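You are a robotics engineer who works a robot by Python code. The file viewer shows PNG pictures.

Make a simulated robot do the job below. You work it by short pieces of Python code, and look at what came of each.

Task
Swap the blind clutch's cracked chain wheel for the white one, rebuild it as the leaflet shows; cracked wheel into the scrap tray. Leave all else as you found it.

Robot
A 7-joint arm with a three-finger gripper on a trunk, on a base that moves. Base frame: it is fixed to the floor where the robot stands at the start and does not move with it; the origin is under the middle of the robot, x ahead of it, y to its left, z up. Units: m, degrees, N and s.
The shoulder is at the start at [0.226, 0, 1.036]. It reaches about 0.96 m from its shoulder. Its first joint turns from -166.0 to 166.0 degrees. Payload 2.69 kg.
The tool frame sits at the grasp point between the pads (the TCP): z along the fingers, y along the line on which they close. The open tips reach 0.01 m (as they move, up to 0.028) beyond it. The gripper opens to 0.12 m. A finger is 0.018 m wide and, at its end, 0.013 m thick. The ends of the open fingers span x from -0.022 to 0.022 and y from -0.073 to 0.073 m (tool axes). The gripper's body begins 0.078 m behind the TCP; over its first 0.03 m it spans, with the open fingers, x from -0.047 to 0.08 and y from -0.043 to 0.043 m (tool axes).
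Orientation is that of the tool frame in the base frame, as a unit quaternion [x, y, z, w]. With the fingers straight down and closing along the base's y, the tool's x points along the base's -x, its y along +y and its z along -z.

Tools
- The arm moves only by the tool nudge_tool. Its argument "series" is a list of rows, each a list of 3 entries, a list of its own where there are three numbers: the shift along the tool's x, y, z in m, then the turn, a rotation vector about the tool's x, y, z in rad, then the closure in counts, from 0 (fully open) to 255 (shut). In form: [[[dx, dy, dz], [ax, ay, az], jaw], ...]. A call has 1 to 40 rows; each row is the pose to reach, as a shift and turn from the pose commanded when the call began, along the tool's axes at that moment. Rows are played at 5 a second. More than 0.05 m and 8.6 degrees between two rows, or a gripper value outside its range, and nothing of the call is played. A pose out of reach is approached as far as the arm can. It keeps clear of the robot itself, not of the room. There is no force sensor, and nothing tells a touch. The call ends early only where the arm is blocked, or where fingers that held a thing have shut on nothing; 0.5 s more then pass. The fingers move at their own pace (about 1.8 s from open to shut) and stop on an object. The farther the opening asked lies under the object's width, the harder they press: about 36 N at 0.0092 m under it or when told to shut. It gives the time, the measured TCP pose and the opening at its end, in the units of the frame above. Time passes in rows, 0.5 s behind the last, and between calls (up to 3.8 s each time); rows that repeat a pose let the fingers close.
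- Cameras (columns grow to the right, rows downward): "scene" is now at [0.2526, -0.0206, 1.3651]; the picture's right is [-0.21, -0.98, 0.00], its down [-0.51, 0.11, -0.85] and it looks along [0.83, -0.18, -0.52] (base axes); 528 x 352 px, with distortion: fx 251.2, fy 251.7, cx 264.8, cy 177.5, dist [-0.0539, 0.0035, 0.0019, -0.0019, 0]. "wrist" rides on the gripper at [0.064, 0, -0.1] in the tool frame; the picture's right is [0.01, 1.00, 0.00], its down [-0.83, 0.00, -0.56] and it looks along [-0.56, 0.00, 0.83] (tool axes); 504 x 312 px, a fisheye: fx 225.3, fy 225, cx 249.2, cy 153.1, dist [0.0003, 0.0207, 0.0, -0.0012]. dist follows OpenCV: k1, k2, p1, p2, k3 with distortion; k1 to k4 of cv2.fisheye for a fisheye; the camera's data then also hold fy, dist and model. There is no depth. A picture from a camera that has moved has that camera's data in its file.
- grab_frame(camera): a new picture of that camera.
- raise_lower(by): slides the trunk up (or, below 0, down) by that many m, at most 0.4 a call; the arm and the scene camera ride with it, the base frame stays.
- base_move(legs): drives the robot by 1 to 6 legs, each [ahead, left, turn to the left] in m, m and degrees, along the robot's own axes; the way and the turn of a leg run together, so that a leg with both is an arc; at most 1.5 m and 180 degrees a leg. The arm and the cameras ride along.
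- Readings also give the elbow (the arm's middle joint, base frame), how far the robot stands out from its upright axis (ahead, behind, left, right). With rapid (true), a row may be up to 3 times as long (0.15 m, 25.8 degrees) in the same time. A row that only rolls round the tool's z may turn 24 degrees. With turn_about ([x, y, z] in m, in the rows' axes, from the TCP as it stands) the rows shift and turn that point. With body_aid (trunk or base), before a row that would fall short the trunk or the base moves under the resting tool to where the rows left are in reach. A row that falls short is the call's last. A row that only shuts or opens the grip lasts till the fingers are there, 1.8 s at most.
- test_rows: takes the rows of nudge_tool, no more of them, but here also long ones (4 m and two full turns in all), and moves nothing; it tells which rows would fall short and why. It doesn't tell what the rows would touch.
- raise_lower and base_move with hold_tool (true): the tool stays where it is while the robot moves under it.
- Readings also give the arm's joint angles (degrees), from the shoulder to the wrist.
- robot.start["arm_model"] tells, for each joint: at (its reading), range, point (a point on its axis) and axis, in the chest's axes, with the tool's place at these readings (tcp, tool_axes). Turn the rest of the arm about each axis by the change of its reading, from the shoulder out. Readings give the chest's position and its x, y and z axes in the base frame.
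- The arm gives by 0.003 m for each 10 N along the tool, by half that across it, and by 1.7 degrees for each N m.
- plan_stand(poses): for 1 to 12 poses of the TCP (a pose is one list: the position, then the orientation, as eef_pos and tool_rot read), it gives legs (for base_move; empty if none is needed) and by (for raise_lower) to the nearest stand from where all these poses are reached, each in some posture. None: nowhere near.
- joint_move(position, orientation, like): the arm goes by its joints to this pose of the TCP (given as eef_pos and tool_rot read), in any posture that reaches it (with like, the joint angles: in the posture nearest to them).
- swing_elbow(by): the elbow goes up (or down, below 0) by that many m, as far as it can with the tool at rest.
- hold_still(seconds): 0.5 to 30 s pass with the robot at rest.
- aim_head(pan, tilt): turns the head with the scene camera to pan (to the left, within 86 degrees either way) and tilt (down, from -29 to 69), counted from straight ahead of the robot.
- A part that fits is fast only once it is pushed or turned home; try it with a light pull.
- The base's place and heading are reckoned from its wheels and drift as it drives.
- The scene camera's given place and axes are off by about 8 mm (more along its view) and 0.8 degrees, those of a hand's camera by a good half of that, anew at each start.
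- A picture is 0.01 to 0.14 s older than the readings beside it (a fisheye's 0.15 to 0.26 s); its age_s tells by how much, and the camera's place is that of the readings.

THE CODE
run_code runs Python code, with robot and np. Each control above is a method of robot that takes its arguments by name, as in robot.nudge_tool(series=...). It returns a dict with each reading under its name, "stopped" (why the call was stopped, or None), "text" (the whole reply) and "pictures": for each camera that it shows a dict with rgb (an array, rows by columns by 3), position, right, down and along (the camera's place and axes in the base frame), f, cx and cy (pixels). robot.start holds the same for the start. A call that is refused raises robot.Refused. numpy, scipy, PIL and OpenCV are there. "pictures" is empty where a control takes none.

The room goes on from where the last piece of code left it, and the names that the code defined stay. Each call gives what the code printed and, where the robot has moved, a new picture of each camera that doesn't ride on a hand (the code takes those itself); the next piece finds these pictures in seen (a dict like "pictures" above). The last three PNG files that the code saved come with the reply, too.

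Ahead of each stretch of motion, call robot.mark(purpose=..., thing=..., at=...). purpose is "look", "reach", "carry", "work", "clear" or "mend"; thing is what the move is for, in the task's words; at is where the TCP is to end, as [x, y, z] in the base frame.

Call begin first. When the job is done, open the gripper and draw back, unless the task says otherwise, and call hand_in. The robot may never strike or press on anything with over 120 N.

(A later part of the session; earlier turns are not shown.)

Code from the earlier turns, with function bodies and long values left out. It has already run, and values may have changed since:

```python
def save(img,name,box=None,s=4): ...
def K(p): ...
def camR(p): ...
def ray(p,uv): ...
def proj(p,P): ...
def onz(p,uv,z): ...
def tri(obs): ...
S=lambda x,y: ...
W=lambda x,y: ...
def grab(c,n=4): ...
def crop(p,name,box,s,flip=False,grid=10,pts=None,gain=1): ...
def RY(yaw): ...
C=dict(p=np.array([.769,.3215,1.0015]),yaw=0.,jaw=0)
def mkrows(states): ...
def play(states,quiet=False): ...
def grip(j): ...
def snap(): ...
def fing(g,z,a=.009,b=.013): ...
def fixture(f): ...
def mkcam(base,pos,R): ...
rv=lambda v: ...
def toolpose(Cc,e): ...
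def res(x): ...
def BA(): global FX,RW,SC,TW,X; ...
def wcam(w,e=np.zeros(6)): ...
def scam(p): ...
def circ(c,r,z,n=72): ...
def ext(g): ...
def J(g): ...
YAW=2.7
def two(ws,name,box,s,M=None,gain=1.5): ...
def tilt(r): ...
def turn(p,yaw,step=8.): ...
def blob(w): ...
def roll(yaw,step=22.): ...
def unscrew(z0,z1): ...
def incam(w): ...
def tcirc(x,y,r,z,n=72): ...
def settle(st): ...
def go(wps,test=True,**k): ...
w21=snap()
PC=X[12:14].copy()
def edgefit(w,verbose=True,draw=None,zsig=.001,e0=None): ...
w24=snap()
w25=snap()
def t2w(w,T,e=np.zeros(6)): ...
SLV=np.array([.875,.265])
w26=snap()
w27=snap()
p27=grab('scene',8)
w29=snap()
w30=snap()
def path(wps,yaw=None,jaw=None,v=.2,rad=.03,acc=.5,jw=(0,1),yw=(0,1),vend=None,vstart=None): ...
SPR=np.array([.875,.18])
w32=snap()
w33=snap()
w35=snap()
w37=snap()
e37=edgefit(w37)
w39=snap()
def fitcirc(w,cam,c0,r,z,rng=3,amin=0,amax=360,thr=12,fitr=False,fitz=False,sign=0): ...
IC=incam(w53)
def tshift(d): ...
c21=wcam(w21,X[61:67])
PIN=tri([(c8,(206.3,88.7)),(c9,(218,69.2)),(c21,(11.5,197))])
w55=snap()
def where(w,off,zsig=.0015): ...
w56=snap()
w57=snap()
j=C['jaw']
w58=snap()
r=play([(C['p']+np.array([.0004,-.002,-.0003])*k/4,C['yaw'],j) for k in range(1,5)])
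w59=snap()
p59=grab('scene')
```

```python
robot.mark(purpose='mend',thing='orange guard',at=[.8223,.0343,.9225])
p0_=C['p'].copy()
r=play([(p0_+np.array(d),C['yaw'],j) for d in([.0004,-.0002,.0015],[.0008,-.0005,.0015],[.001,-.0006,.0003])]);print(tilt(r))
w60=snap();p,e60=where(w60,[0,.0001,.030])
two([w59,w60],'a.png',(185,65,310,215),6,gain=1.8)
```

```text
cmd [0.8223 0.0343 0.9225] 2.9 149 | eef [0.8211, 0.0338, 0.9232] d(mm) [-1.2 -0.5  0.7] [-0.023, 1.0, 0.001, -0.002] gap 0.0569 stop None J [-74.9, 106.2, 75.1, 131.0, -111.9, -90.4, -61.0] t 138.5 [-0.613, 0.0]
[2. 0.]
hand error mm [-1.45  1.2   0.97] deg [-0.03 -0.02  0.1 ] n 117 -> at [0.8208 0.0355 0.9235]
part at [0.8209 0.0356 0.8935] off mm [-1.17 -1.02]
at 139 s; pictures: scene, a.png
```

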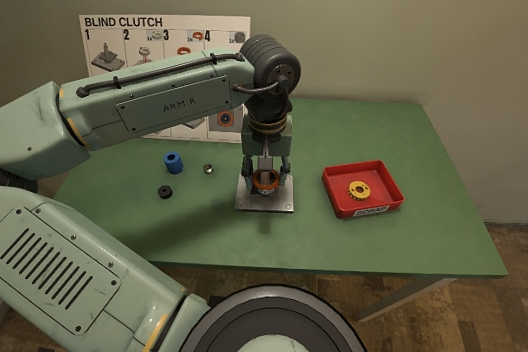

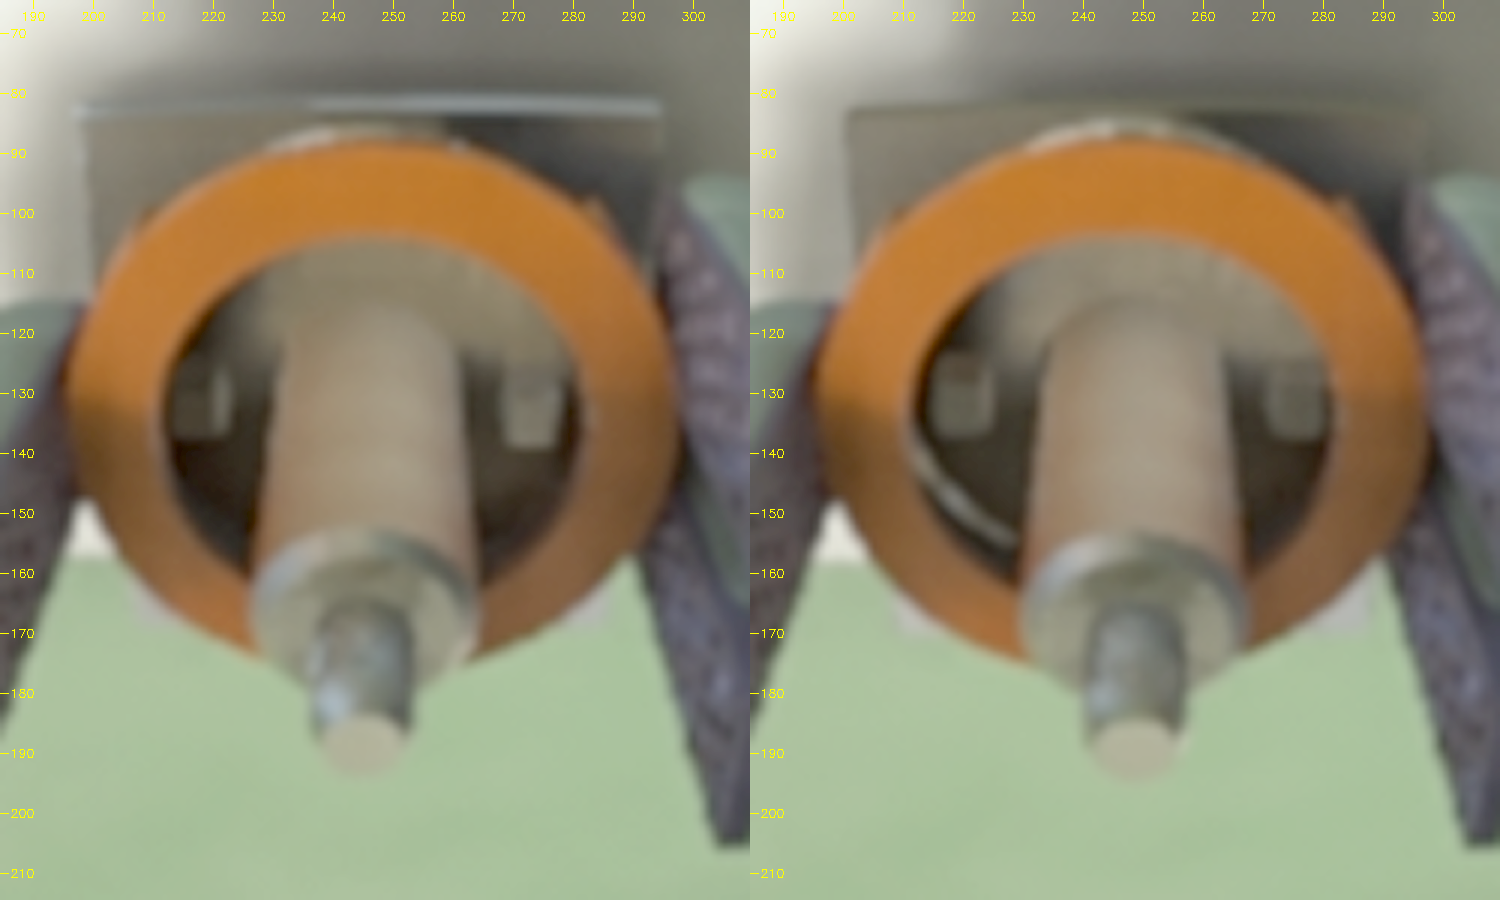

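```python
robot.mark(purpose='carry',thing='orange guard',at=[.823,.035,.912])
p0_=C['p'].copy()
r=play([(p0_+np.array(d),YAW+.1,j) for d in([.0005,.0004,-.001],[.0008,.0007,-.0025],[.0008,.0007,-.0035])]);print(tilt(r))
w61=snap();p,e61=where(w61,[0,.0001,.030])
two([w39,w61],'a.png',(185,65,310,215),6,gain=1.8)
```

```text
cmd [0.8231 0.035  0.919 ] 2.8 149 | eef [0.8233, 0.0347, 0.9202] d(mm) [ 0.2 -0.3  1.2] [-0.023, 1.0, 0.0, -0.001] gap 0.0569 stop None J [-74.9, 105.8, 75.7, 131.0, -111.3, -90.1, -60.9] t 139.5 [-0.613, 0.0]
[-1.  0.]
hand error mm [-0.3   1.08  0.19] deg [-0.01 -0.03 -0.09] n 129 -> at [0.8228 0.0361 0.9192]
part at [0.8228 0.0362 0.8892] off mm [ 0.79 -0.42]
at 140 s; pictures: scene, a.png
```

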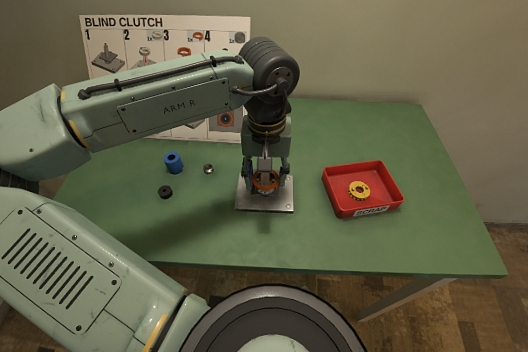

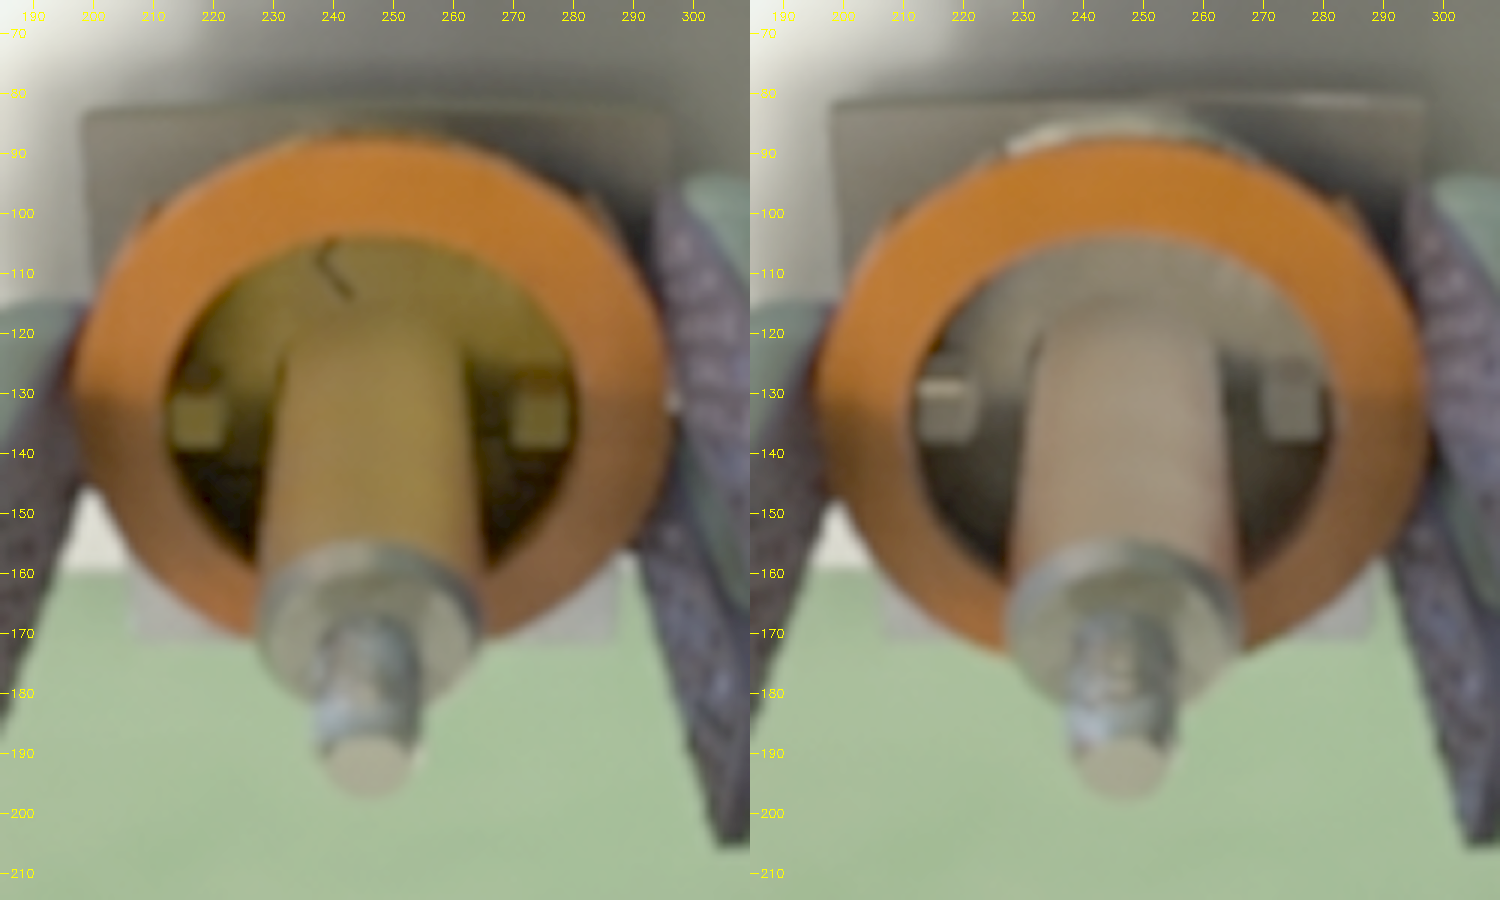

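```python
p0_=C['p'].copy()
r=play([(p0_+np.array(d),YAW+.1,j) for d in([-.0005,.0003,-.0015],[-.0006,.0004,-.004],[-.0006,.0004,-.0068],[-.0006,.0004,-.0078])]);print(tilt(r))
w62=snap();p,e62=where(w62,[0,.0001,.030])
two([w35,w62],'a.png',(185,65,310,215),6,gain=1.8)
```

```text
cmd [0.8225 0.0354 0.9112] 2.8 149 | eef [0.8234, 0.0348, 0.9128] d(mm) [ 0.9 -0.6  1.6] [-0.024, 1.0, 0.002, -0.002] gap 0.0569 stop None J [-74.7, 105.5, 76.6, 131.3, -110.4, -89.7, -61.2] t 140.6 [-0.613, 0.0]
[-3.  0.]
hand error mm [-0.14  0.48  1.6 ] deg [-0.02 -0.01 -0.21] n 138 -> at [0.8224 0.0359 0.9128]
part at [0.8224 0.036  0.8828] off mm [ 0.33 -0.63]
at 141 s; pictures: scene, a.png
```

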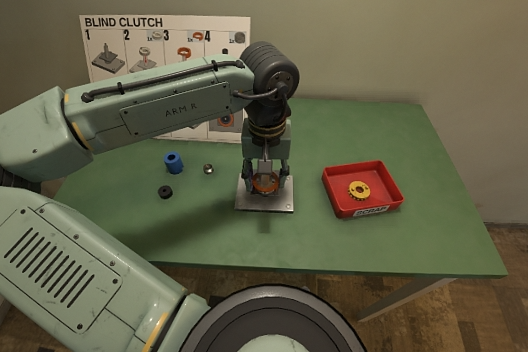

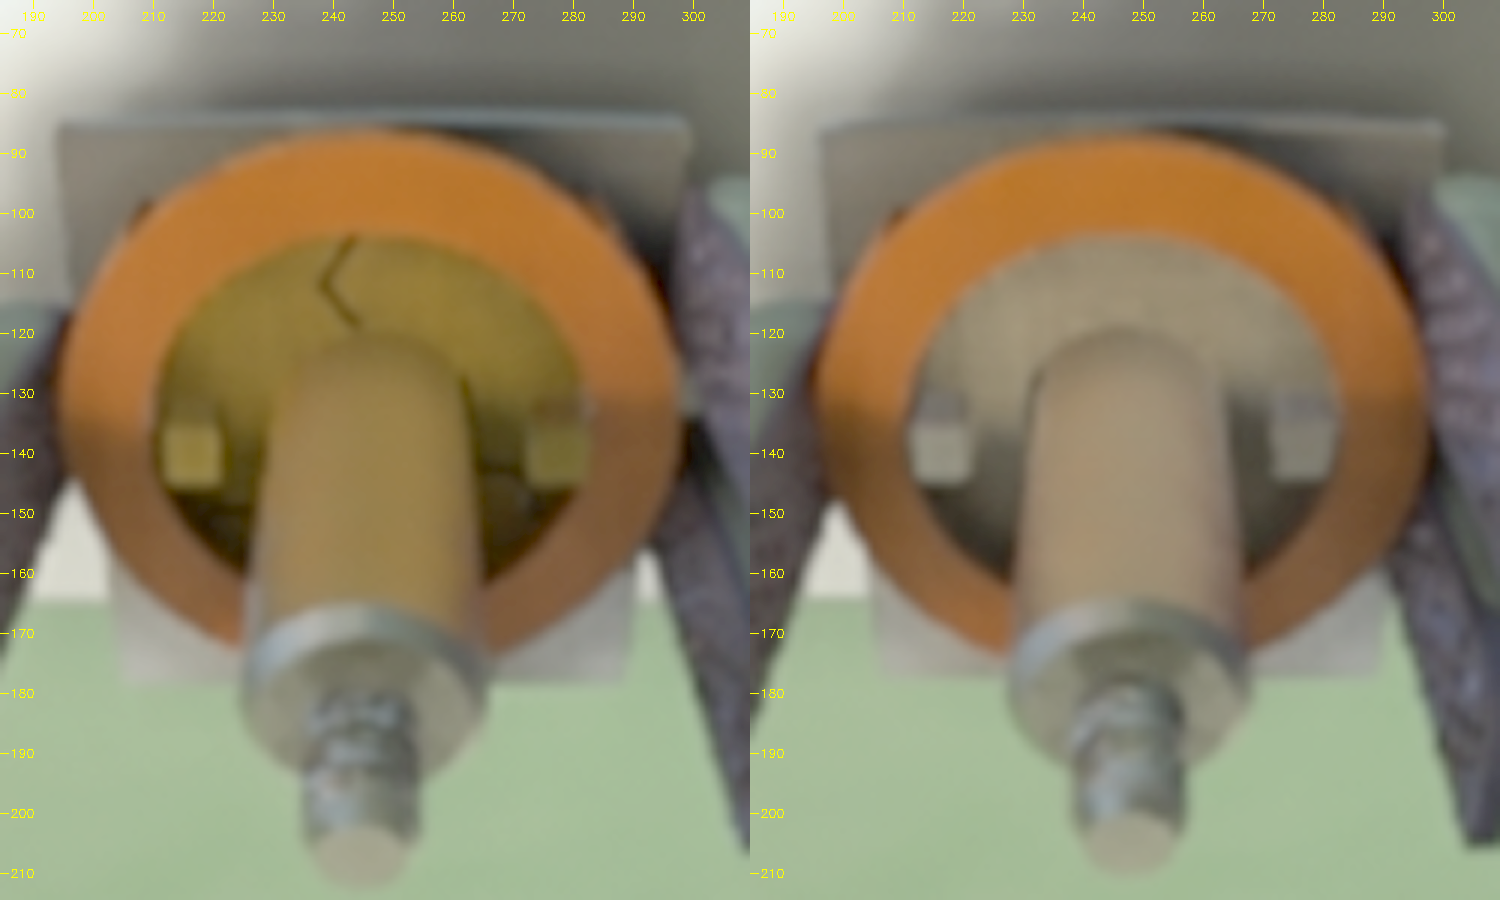

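```python
robot.mark(purpose='clear',thing='orange guard',at=[*C['p'][:2],.9125])
r=play([(np.array([*C['p'][:2],.9125]),C['yaw'],J(.068))]);w63=snap();e63=edgefit(w63)
print('guard',fitcirc(w63,wcam(w63,e63),PC,.0293,.8985,amin=40,amax=320,fitz=True),'before',fitcirc(w37,wcam(w37,e37),PC,.0293,.8985,amin=40,amax=320,fitz=True))
robot.mark(purpose='reach',thing='grey spring',at=[*SPR,.8845])
go([[*C['p'][:2],1.01],[*SPR,1.01],[*SPR,.8845]],yaw=YAW,jaw=J(.038),jw=(.25,1),rad=[(.022,.04),.07],vend=(.015,.05))
w64=snap()
for w in(w32,w33,w64):print(fitcirc(w,IC,(0,0),.012,.0215,amin=100,amax=260))
two([w33,w64],'a.png',(210,85,285,165),9)
crop(w64,'b.png',(0,40,160,200),6,flip=True,gain=1.3);
```

```text
cmd [0.8225 0.0354 0.9125] 2.8 110 | eef [0.8221, 0.0343, 0.9118] d(mm) [-0.4 -1.1 -0.7] [-0.024, 1.0, 0.002, -0.001] gap 0.0687 stop None J [-74.8, 105.4, 76.7, 131.5, -110.2, -89.6, -61.4] t 141.3 [-0.613, 0.0]
hand error mm [ 0.01  0.41 -1.15] deg [-0.02 -0.02 -0.12] n 134 -> at [0.8225 0.0358 0.9113]
guard (array([0.8223, 0.0361, 0.0293, 0.898 ]), 86) before (array([0.8224, 0.0365, 0.0293, 0.898 ]), 85)
cmd [0.875  0.18   0.8845] 2.7 174 | eef [0.8759, 0.1781, 0.8839] d(mm) [ 0.9 -1.9 -0.6] [-0.024, 1.0, -0.001, -0.001] gap 0.0386 stop None J [-83.3, 96.5, 81.3, 116.3, -99.8, -94.9, -36.7] t 144.3 [-0.613, 0.0]
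tilt [0. 0.]
(array([-0.0005,  0.0003,  0.012 ,  0.0215]), 54)
(array([-0.0008,  0.0006,  0.012 ,  0.0215]), 54)
(array([-0.0005,  0.0012,  0.012 ,  0.0215]), 54)
at 144 s; pictures: scene, a.png, b.png
```

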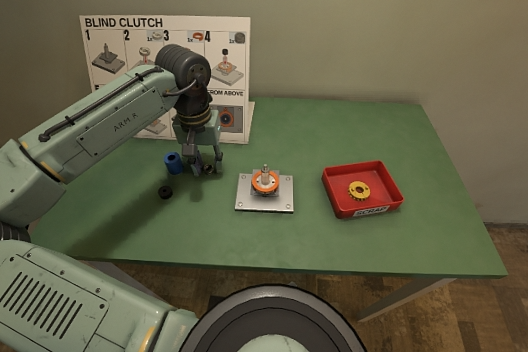

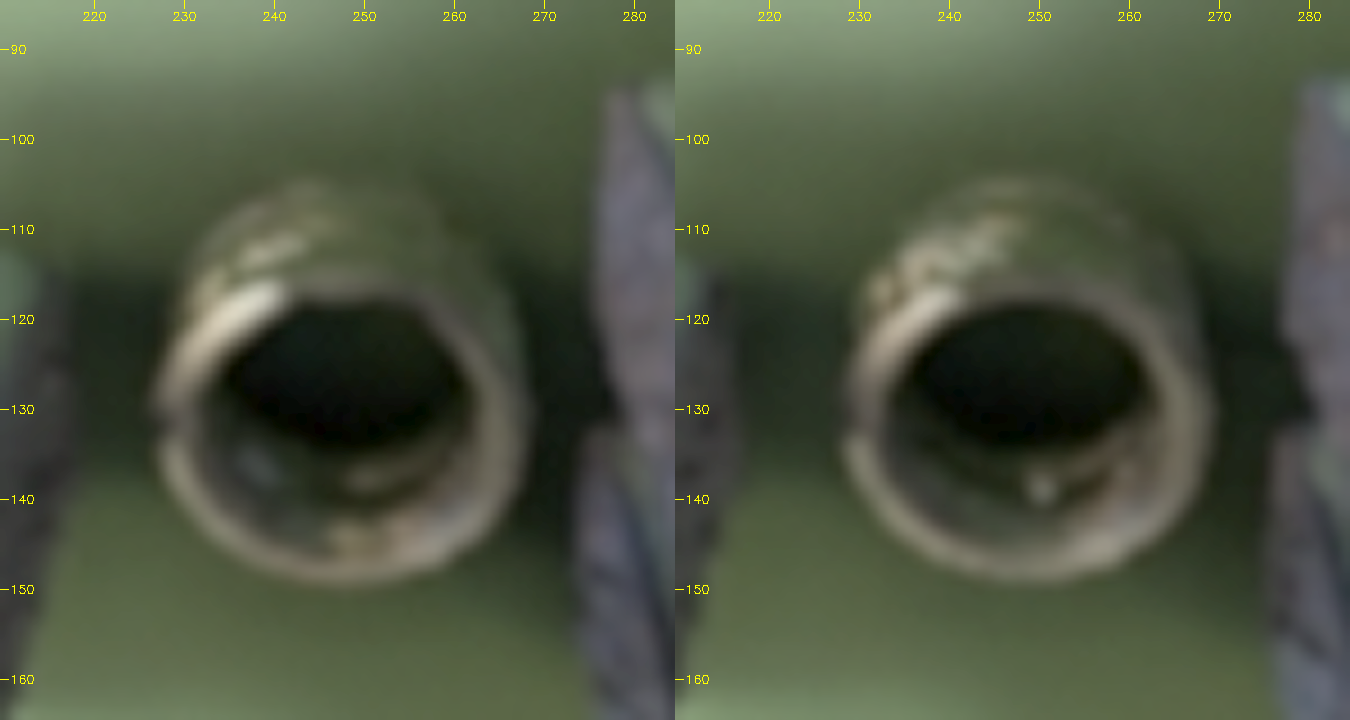

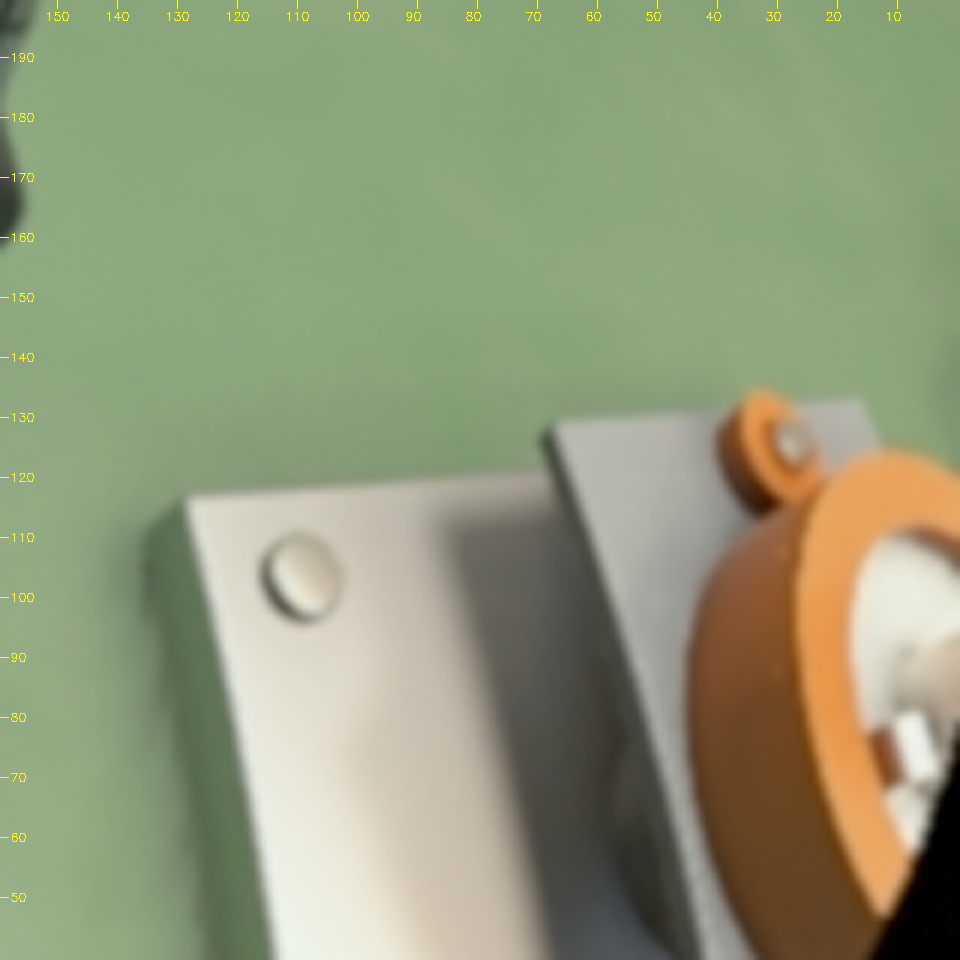

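```python
r=play([(tshift([0,.0007,0]),YAW,J(.016))]);print(tilt(r));assert .021<r['finger_gap']<.026
PS=np.array([.8222,.0354])
robot.mark(purpose='carry',thing='grey spring',at=[*PS,.980])
go([[*C['p'][:2],1.02],[*PS,1.02],[*PS,.980]],rad=[.08,(.04,.02)],vend=(.012,.03))
w65=snap();h=fitcirc(w65,IC,(0,0),.012,.0215,amin=100,amax=260);print(h)
p,e65=where(w65,[*h[0][:2],.037])
two([w32,w65],'a.png',(210,85,285,165),9)
```

```text
cmd [0.875  0.1807 0.8845] 2.7 221 | eef [0.8744, 0.179, 0.8849] d(mm) [-0.6 -1.7  0.4] [-0.024, 1.0, -0.001, -0.001] gap 0.0239 stop None J [-83.4, 96.5, 81.2, 116.2, -99.9, -95.0, -36.5] t 145.5 [-0.613, 0.0]
[0. 0.]
cmd [0.8222 0.0354 0.98  ] 2.7 221 | eef [0.8231, 0.0363, 0.9798] d(mm) [ 0.9  0.9 -0.2] [-0.024, 1.0, -0.001, -0.001] gap 0.0239 stop None J [-75.2, 109.0, 68.1, 126.6, -118.4, -95.1, -59.3] t 148.2 [-0.613, 0.0]
tilt [1. 0.]
(array([0.0008, 0.0007, 0.012 , 0.0215]), 51)
hand error mm [0.38 1.26 1.44] deg [-0.02 -0.    0.05] n 143 -> at [0.8226 0.0367 0.9814]
part at [0.8217 0.0373 0.9444] off mm [-0.32  0.72]
at 148 s; pictures: scene, a.png
```

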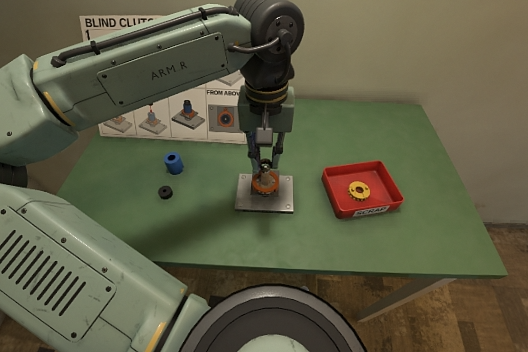

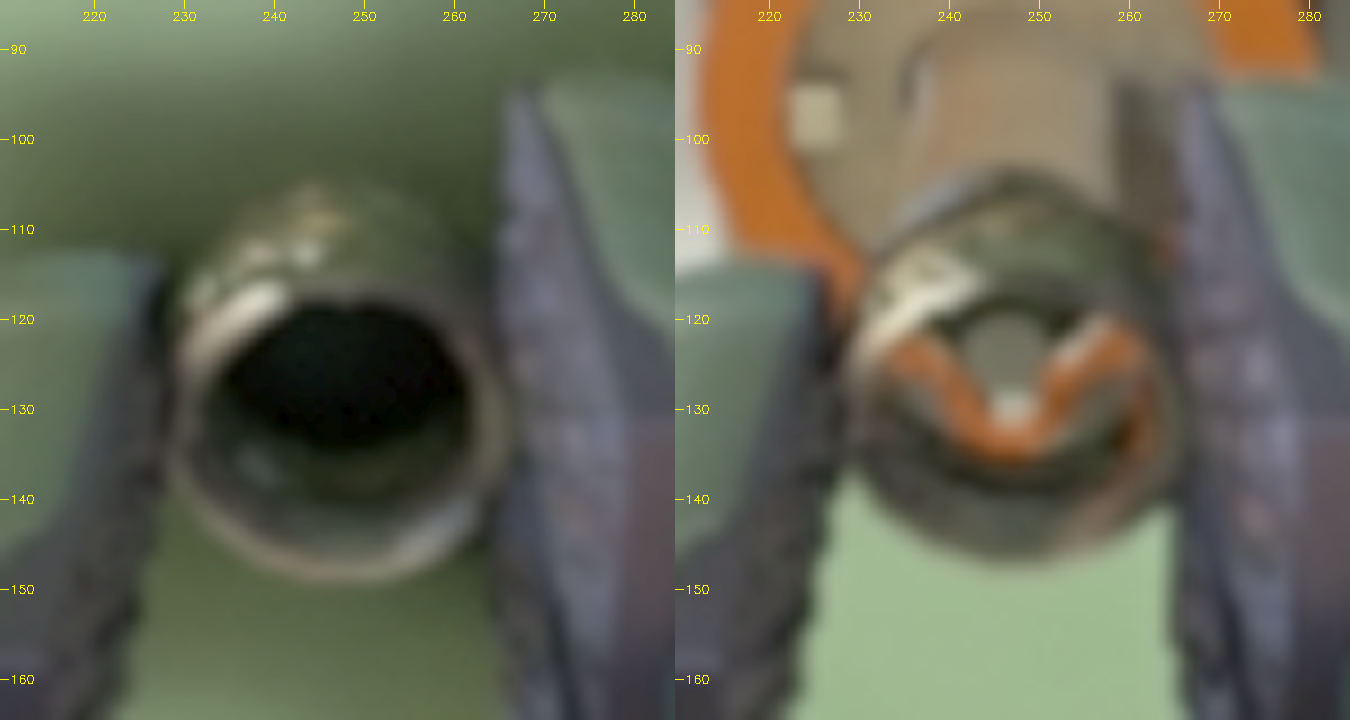

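```python
PS=np.array([.8220,.0350])
robot.mark(purpose='carry',thing='grey spring',at=[*PS,.932])
r=go([[*PS,.978],[*PS,.9695]],v=.02,rad=.001)
w66=snap();p,e66=where(w66,[.0002,.0005,.037])
two([w65,w66],'a.png',(210,85,285,165),9)
```

```text
cmd [0.822  0.035  0.9695] 2.7 221 | eef [0.8229, 0.0351, 0.9706] d(mm) [0.9 0.1 1.1] [-0.024, 1.0, -0.001, -0.001] gap 0.0239 stop None J [-75.2, 108.3, 69.1, 127.6, -117.3, -94.4, -59.7] t 149.2 [-0.613, 0.0]
tilt [1. 0.]
hand error mm [0.04 1.56 1.56] deg [-0.01 -0.02  0.04] n 145 -> at [0.822  0.0366 0.9711]
part at [0.8218 0.037  0.9341] off mm [-0.19  0.44]
at 149 s; pictures: scene, a.png
```

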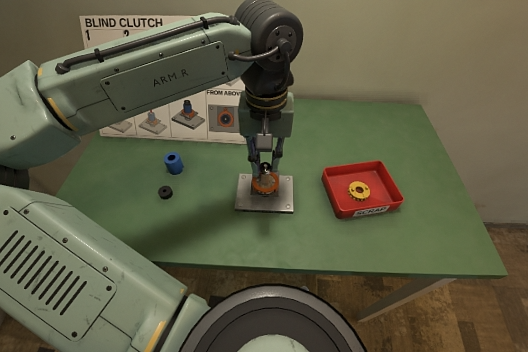

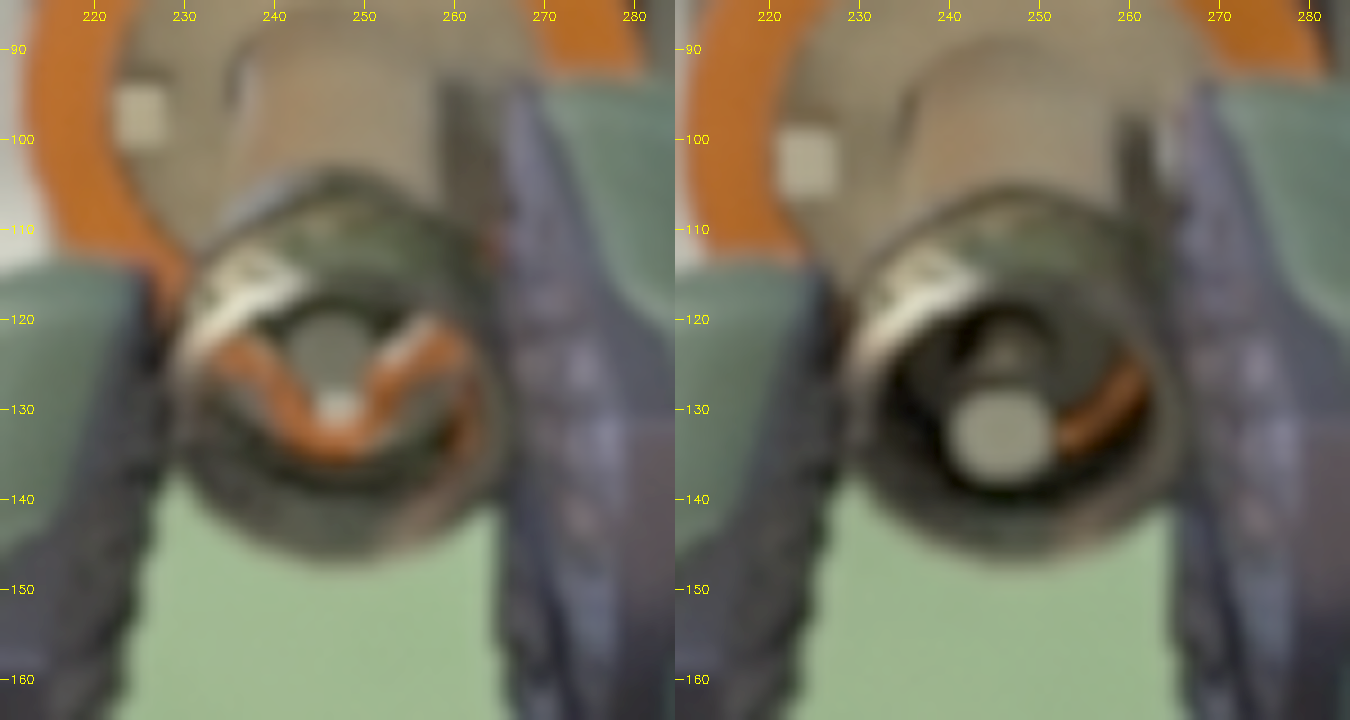

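```python
PS=np.array([.8222,.0347])
r=go([[*PS,.9315]],v=.04,vend=(.004,.02))
w67=snap();p,e67=where(w67,[.0002,.0005,.037])
two([w30,w67],'a.png',(200,65,295,185),7)
```

```text
cmd [0.8222 0.0347 0.9315] 2.7 221 | eef [0.8235, 0.0342, 0.9328] d(mm) [ 1.3 -0.5  1.3] [-0.024, 1.0, -0.001, -0.001] gap 0.0239 stop None J [-75.0, 106.3, 73.8, 130.3, -112.9, -91.2, -60.7] t 150.7 [-0.613, 0.0]
tilt [0. 1.]
hand error mm [-0.06  0.59  1.83] deg [-0.02 -0.01  0.16] n 139 -> at [0.8221 0.0353 0.9333]
part at [0.8219 0.0358 0.8963] off mm [-0.1  -0.84]
at 151 s; pictures: scene, a.png
```

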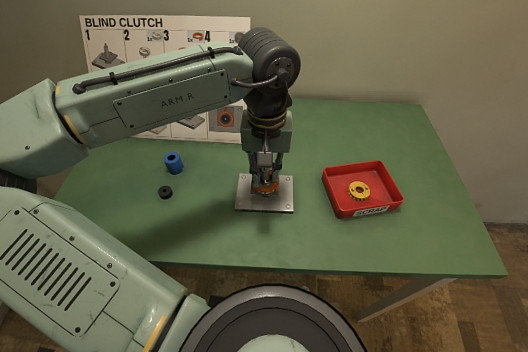

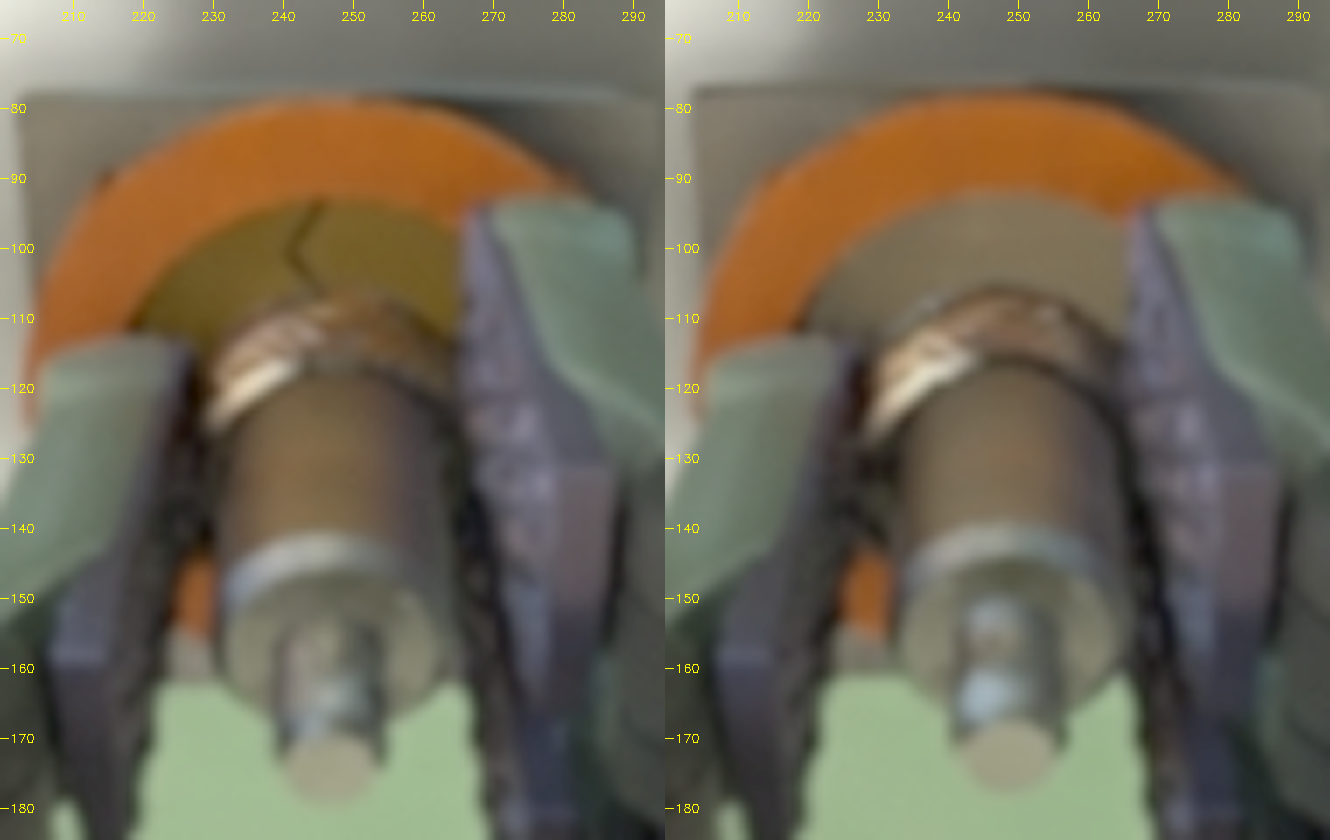

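```python
PS=np.array([.8222,.0353])
robot.mark(purpose='clear',thing='grey spring',at=[*PS,.932])
r=play([(np.array([*PS,.932]),YAW,J(.036))]);w68=snap();e68=edgefit(w68)
robot.mark(purpose='reach',thing='blue sleeve',at=[*SLV,.897])
go([[*PS,1.01],[*SLV,1.01],[*SLV,.897]],jaw=J(.054),jw=(.2,1),rad=[(.022,.04),.06],vend=(.015,.05))
w69=snap();p69=grab('scene')
for w in(w25,w26,w27,w69):print(fitcirc(w,IC,(0,0),.009,.0085,fitz=True),fitcirc(w,IC,(0,0),.0186,.0085,amin=110,amax=250))
two([w29,w68],'a.png',(200,65,295,185),7)
two([w27,w69],'b.png',(190,65,305,185),6)
two([p27,p69],'c.png',(243,155,288,200),16,gain=1.2)
```

```text
cmd [0.8222 0.0353 0.932 ] 2.7 178 | eef [0.8229, 0.0354, 0.9338] d(mm) [0.7 0.1 1.8] [-0.024, 1.0, -0.001, -0.001] gap 0.0359 stop None J [-75.1, 106.2, 73.8, 130.3, -112.8, -91.3, -60.5] t 151.5 [-0.613, 0.0]
hand error mm [-0.09  0.87  0.53] deg [-0.01 -0.01  0.06] n 135 -> at [0.8221 0.0362 0.9325]
cmd [0.875 0.265 0.897] 2.7 140 | eef [0.8752, 0.2649, 0.8972] d(mm) [ 0.2 -0.1  0.2] [-0.024, 1.0, 0.0, -0.001] gap 0.0539 stop None J [-88.4, 98.1, 81.5, 107.2, -100.3, -95.7, -22.7] t 154.9 [-0.613, 0.0]
tilt [0. 0.]
(array([0.0018, 0.0005, 0.009 , 0.0044]), 113) (array([-0.0004,  0.0005,  0.0186,  0.0085]), 46)
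(array([0.0015, 0.0005, 0.009 , 0.0049]), 120) (array([-0.0005,  0.0007,  0.0186,  0.0085]), 46)
(array([0.0014, 0.0005, 0.009 , 0.005 ]), 120) (array([-0.0005,  0.0007,  0.0186,  0.0085]), 47)
(array([0.0006, 0.0002, 0.009 , 0.0052]), 120) (array([-0.0011,  0.0004,  0.0186,  0.0085]), 47)
at 155 s; pictures: scene, a.png, b.png, c.png
```

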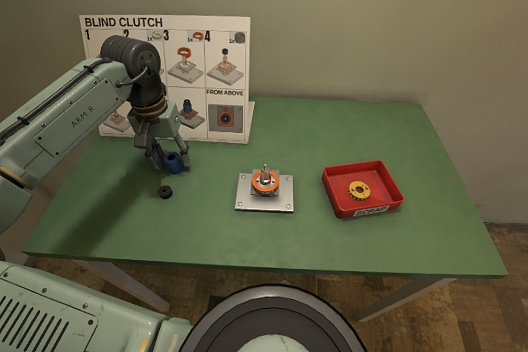

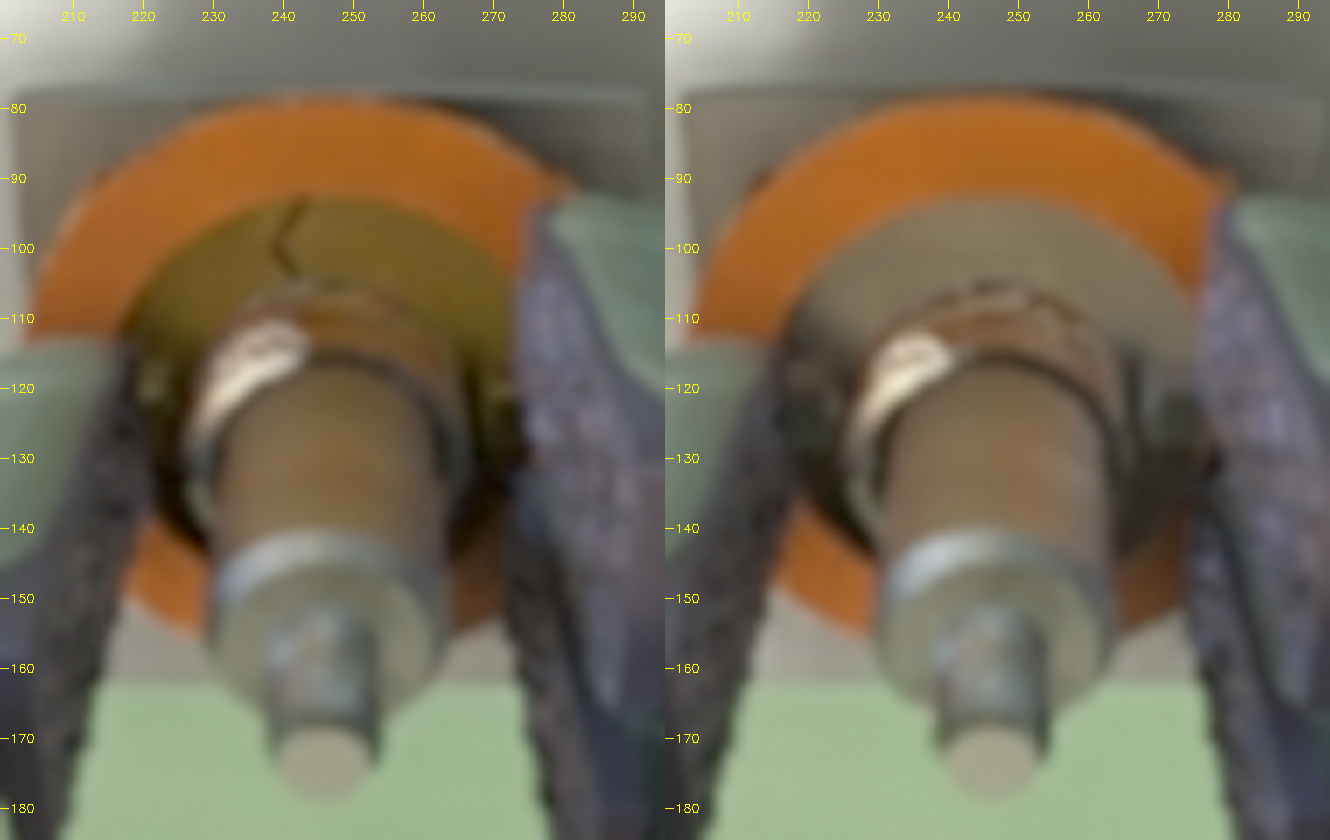

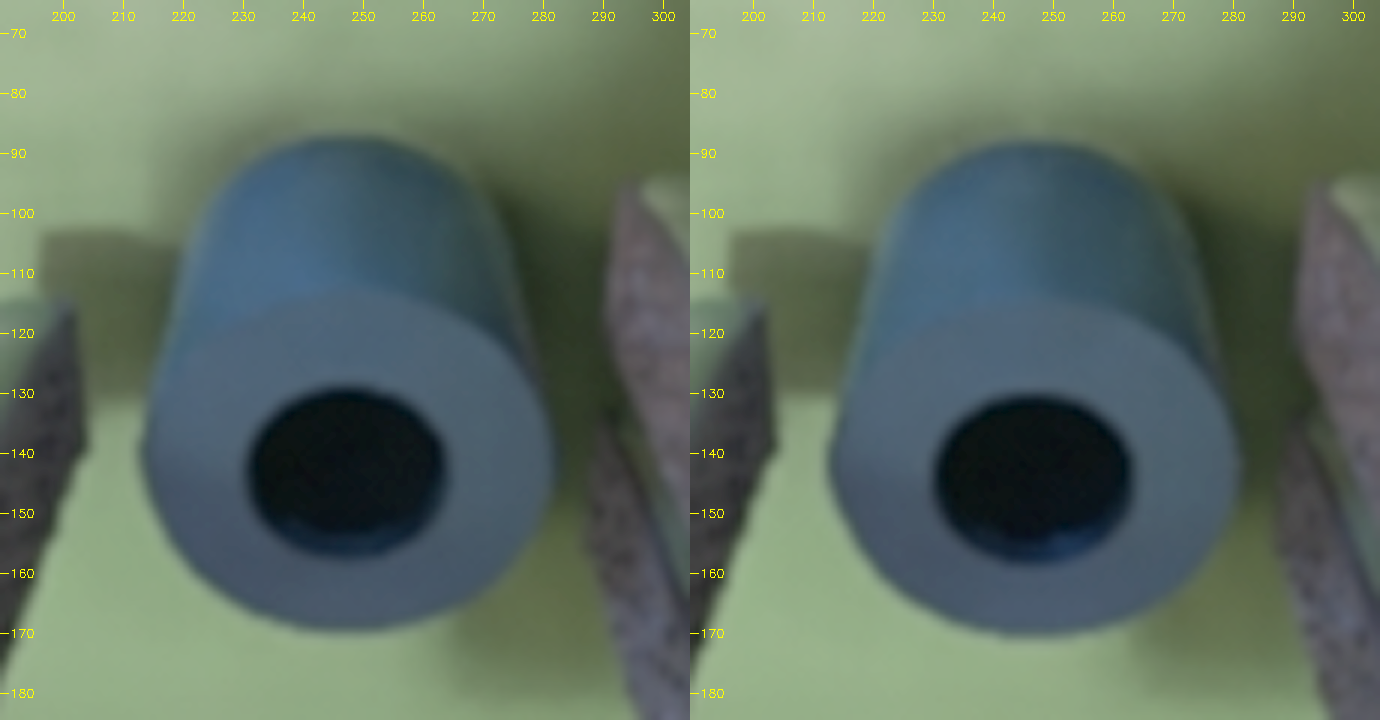

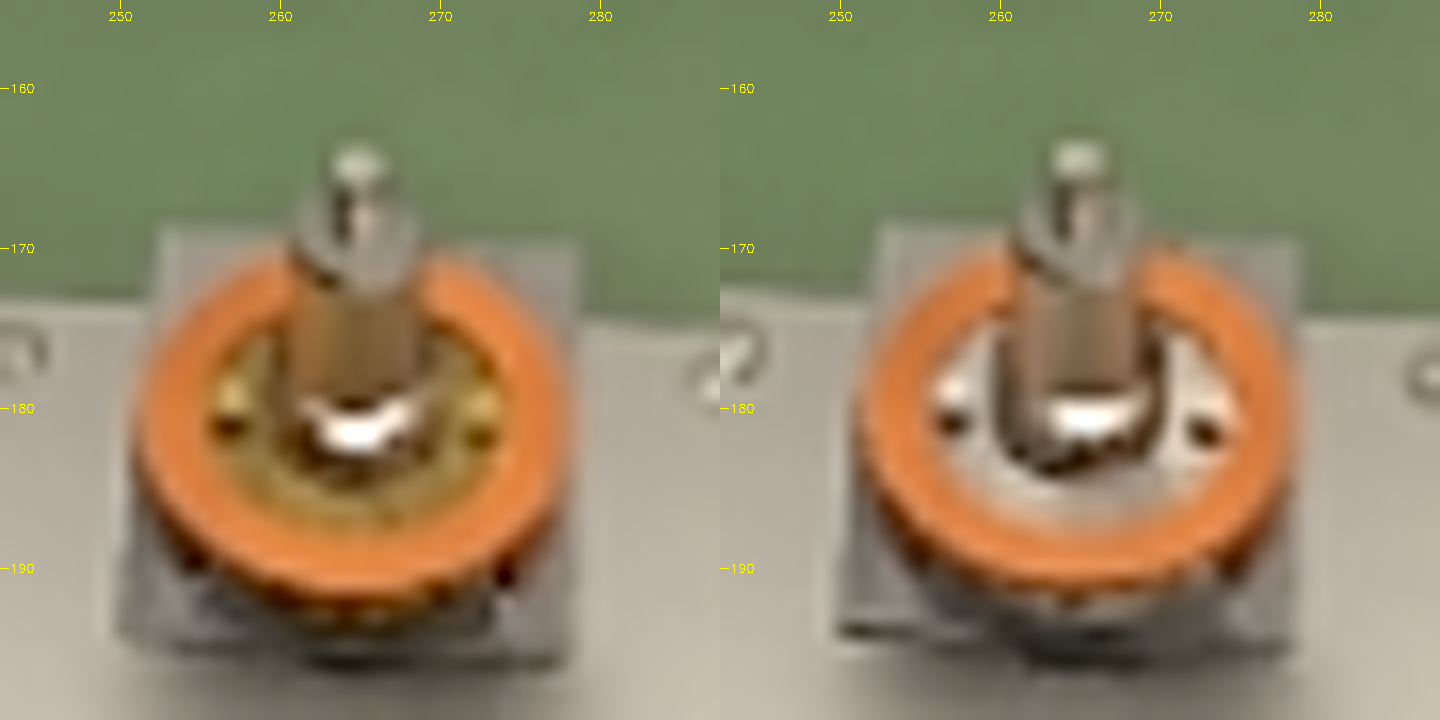

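```python
r=play([(tshift([-.0007,0,0]),YAW,J(.031))]);print(tilt(r));assert .035<r['finger_gap']<.040
PS=np.array([.8220,.0351])
robot.mark(purpose='carry',thing='blue sleeve',at=[*PS,.966])
go([[*C['p'][:2],1.04],[*PS,1.04],[*PS,.966]],rad=[.08,(.04,.022)],vend=(.035,.04))
w70=snap();h=fitcirc(w70,IC,(0,0),.0093,.0085,fitr=True);print(h,fitcirc(w25,IC,(0,0),.0093,.0085,fitr=True),fitcirc(w70,IC,(0,0),.0186,.0085,amin=110,amax=250))
print('foot',fitcirc(w70,IC,(0,0),.0186,.0505,amin=-70,amax=70),fitcirc(w25,IC,(0,0),.0186,.0505,amin=-70,amax=70))
OS=[*h[0][:2],.0505];p,e70=where(w70,OS)
two([w25,w70],'a.png',(190,55,305,185),6)
```

```text
cmd [0.8757 0.265  0.897 ] 2.7 189 | eef [0.8753, 0.2653, 0.8989] d(mm) [-0.4  0.3  1.9] [-0.024, 1.0, 0.0, -0.001] gap 0.038 stop None J [-88.3, 98.2, 81.5, 107.0, -100.3, -95.8, -22.7] t 155.9 [-0.613, 0.0]
[0. 0.]
cmd [0.822  0.0351 0.966 ] 2.7 189 | eef [0.8229, 0.0348, 0.9666] d(mm) [ 0.9 -0.3  0.6] [-0.024, 1.0, 0.0, -0.001] gap 0.038 stop None J [-75.6, 109.4, 69.9, 127.7, -117.6, -93.1, -59.1] t 159.7 [-0.613, 0.0]
tilt [0. 0.]
(array([-0.0006,  0.0005,  0.0093,  0.0085]), 120) (array([-0.0007,  0.0005,  0.0094,  0.0085]), 113) (array([-0.0002,  0.0006,  0.0186,  0.0085]), 46)
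foot (array([0.0006, 0.001 , 0.0186, 0.0505]), 41) (array([0.0008, 0.0004, 0.0186, 0.0505]), 43)
hand error mm [-0.31  1.95  1.28] deg [-0.   -0.   -0.02] n 128 -> at [0.8217 0.0371 0.9673]
part at [0.8223 0.0376 0.9168] off mm [0.23 0.99]
at 160 s; pictures: scene, a.png
```

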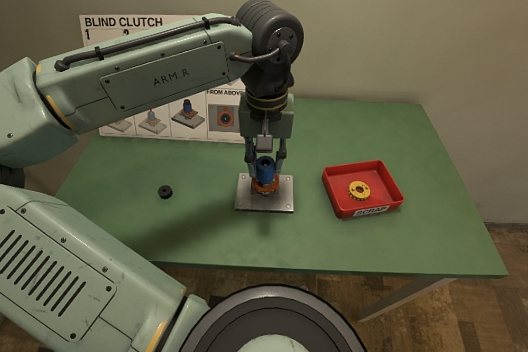

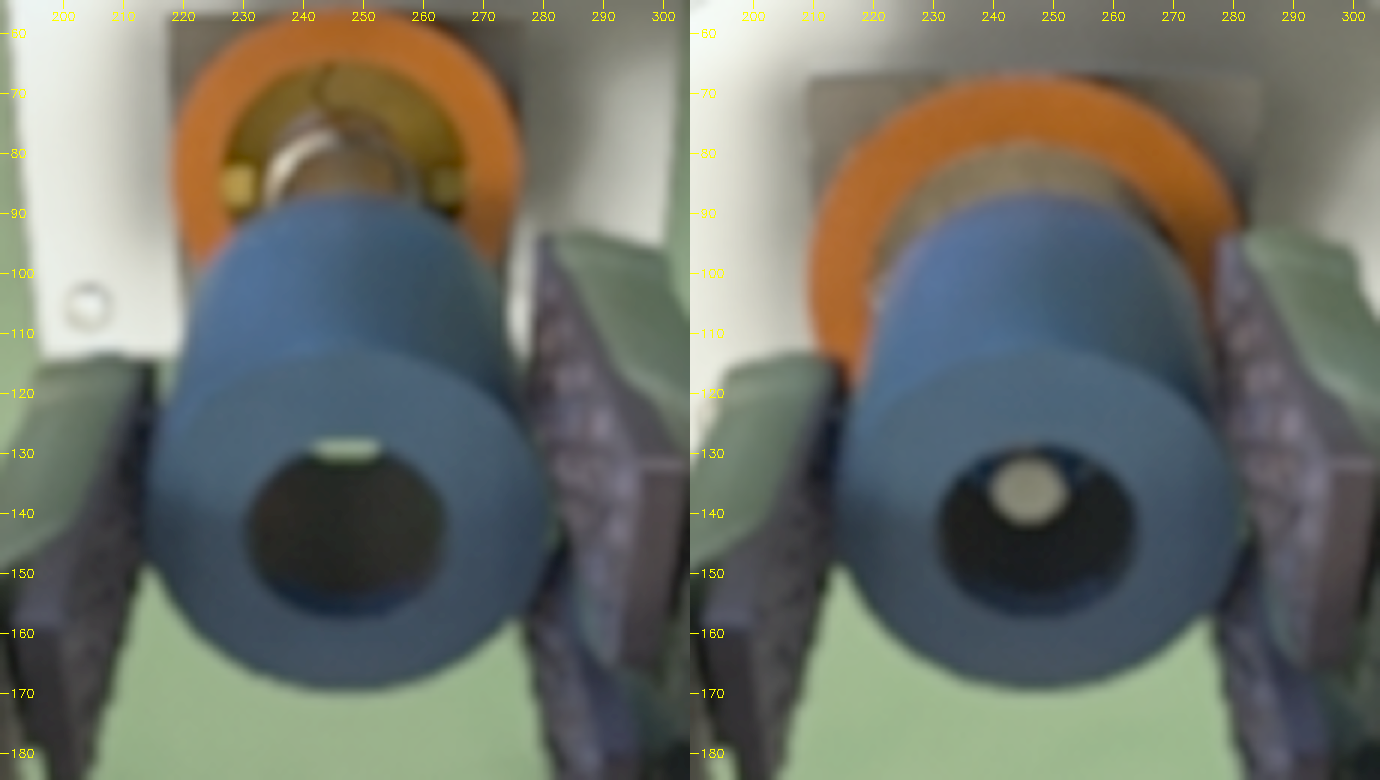

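```python
OS=[-.0003,.0005,.0505]
PS=np.array([.8220,.0342])
robot.mark(purpose='carry',thing='blue sleeve',at=[*PS,.944])
go([[*PS,.964],[*PS,.9535]],v=.02,rad=.001)
w71=snap();p,e71=where(w71,OS)
two([w24,w71],'a.png',(190,55,305,185),6)
```

```text
cmd [0.822  0.0342 0.9535] 2.7 189 | eef [0.8221, 0.0334, 0.9539] d(mm) [ 0.1 -0.8  0.4] [-0.023, 1.0, 0.0, 0.0] gap 0.038 stop None J [-75.4, 108.7, 71.3, 128.8, -116.2, -92.2, -59.7] t 161.0 [-0.613, 0.0]
tilt [1. 0.]
hand error mm [-0.98  1.13  1.25] deg [ 0.01  0.01 -0.32] n 125 -> at [0.821  0.0353 0.9547]
part at [0.8213 0.0358 0.9042] off mm [-0.74 -0.75]
at 161 s; pictures: scene, a.png
```

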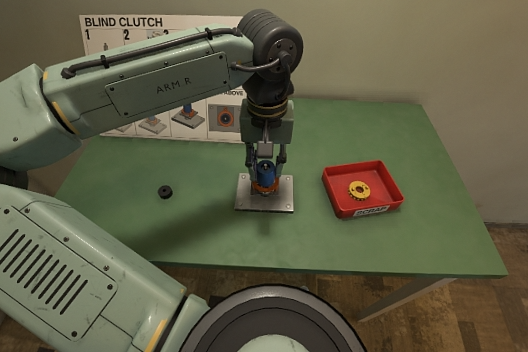

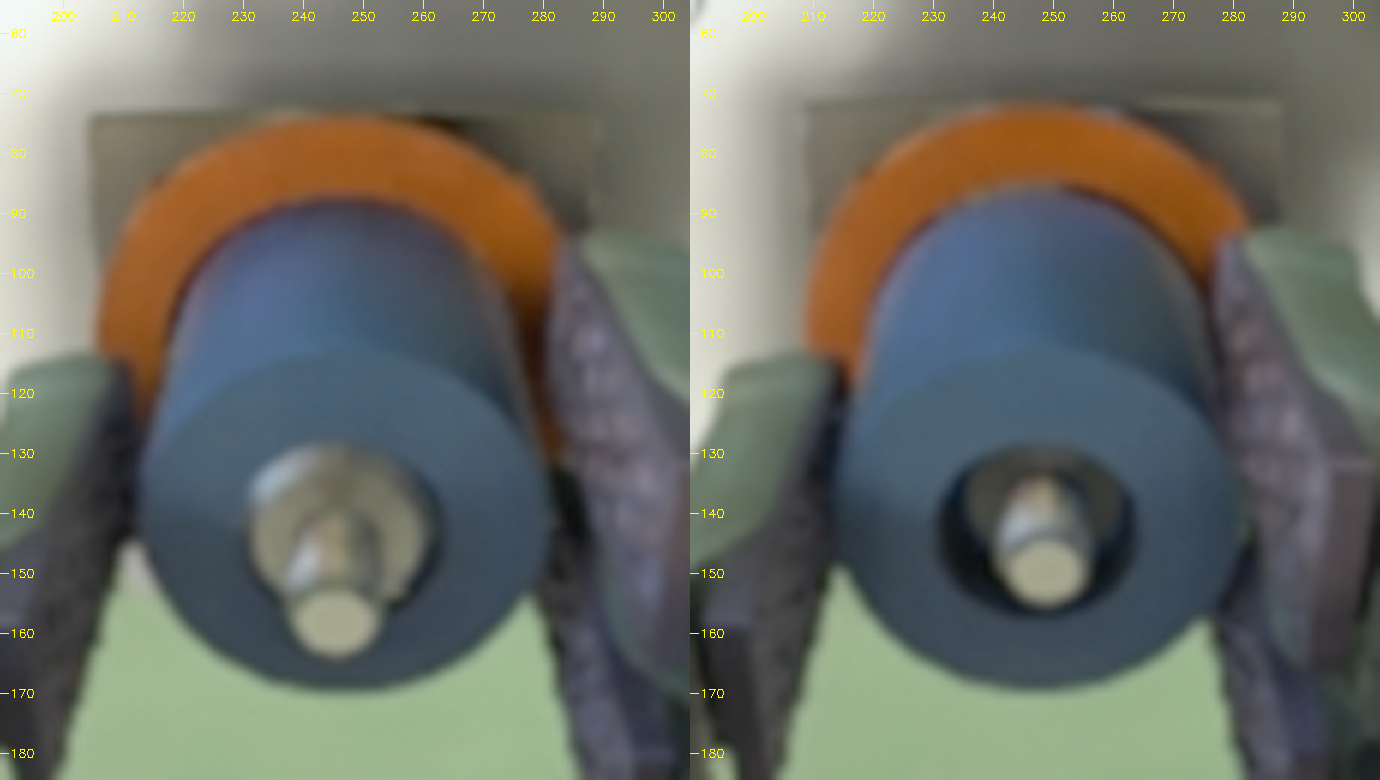

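```python
PS=np.array([.8226,.0348])
go([[*PS,.9525],[*PS,.9432]],v=.02,rad=.0005)
w72=snap();p,e72=where(w72,OS)
two([w24,w72],'a.png',(190,55,305,185),6)
```

```text
cmd [0.8226 0.0348 0.9432] 2.7 189 | eef [0.8223, 0.0357, 0.9452] d(mm) [-0.3  0.9  2. ] [-0.023, 1.0, 0.0, 0.0] gap 0.038 stop None J [-75.3, 108.0, 72.5, 129.2, -115.0, -91.6, -59.8] t 161.9 [-0.613, 0.0]
tilt [-4. -1.]
hand error mm [-0.29  1.12  3.2 ] deg [-0.01  0.01 -0.22] n 139 -> at [0.8223 0.0359 0.9464]
part at [0.8226 0.0364 0.8959] off mm [ 0.55 -0.18]
at 162 s; pictures: scene, a.png
```

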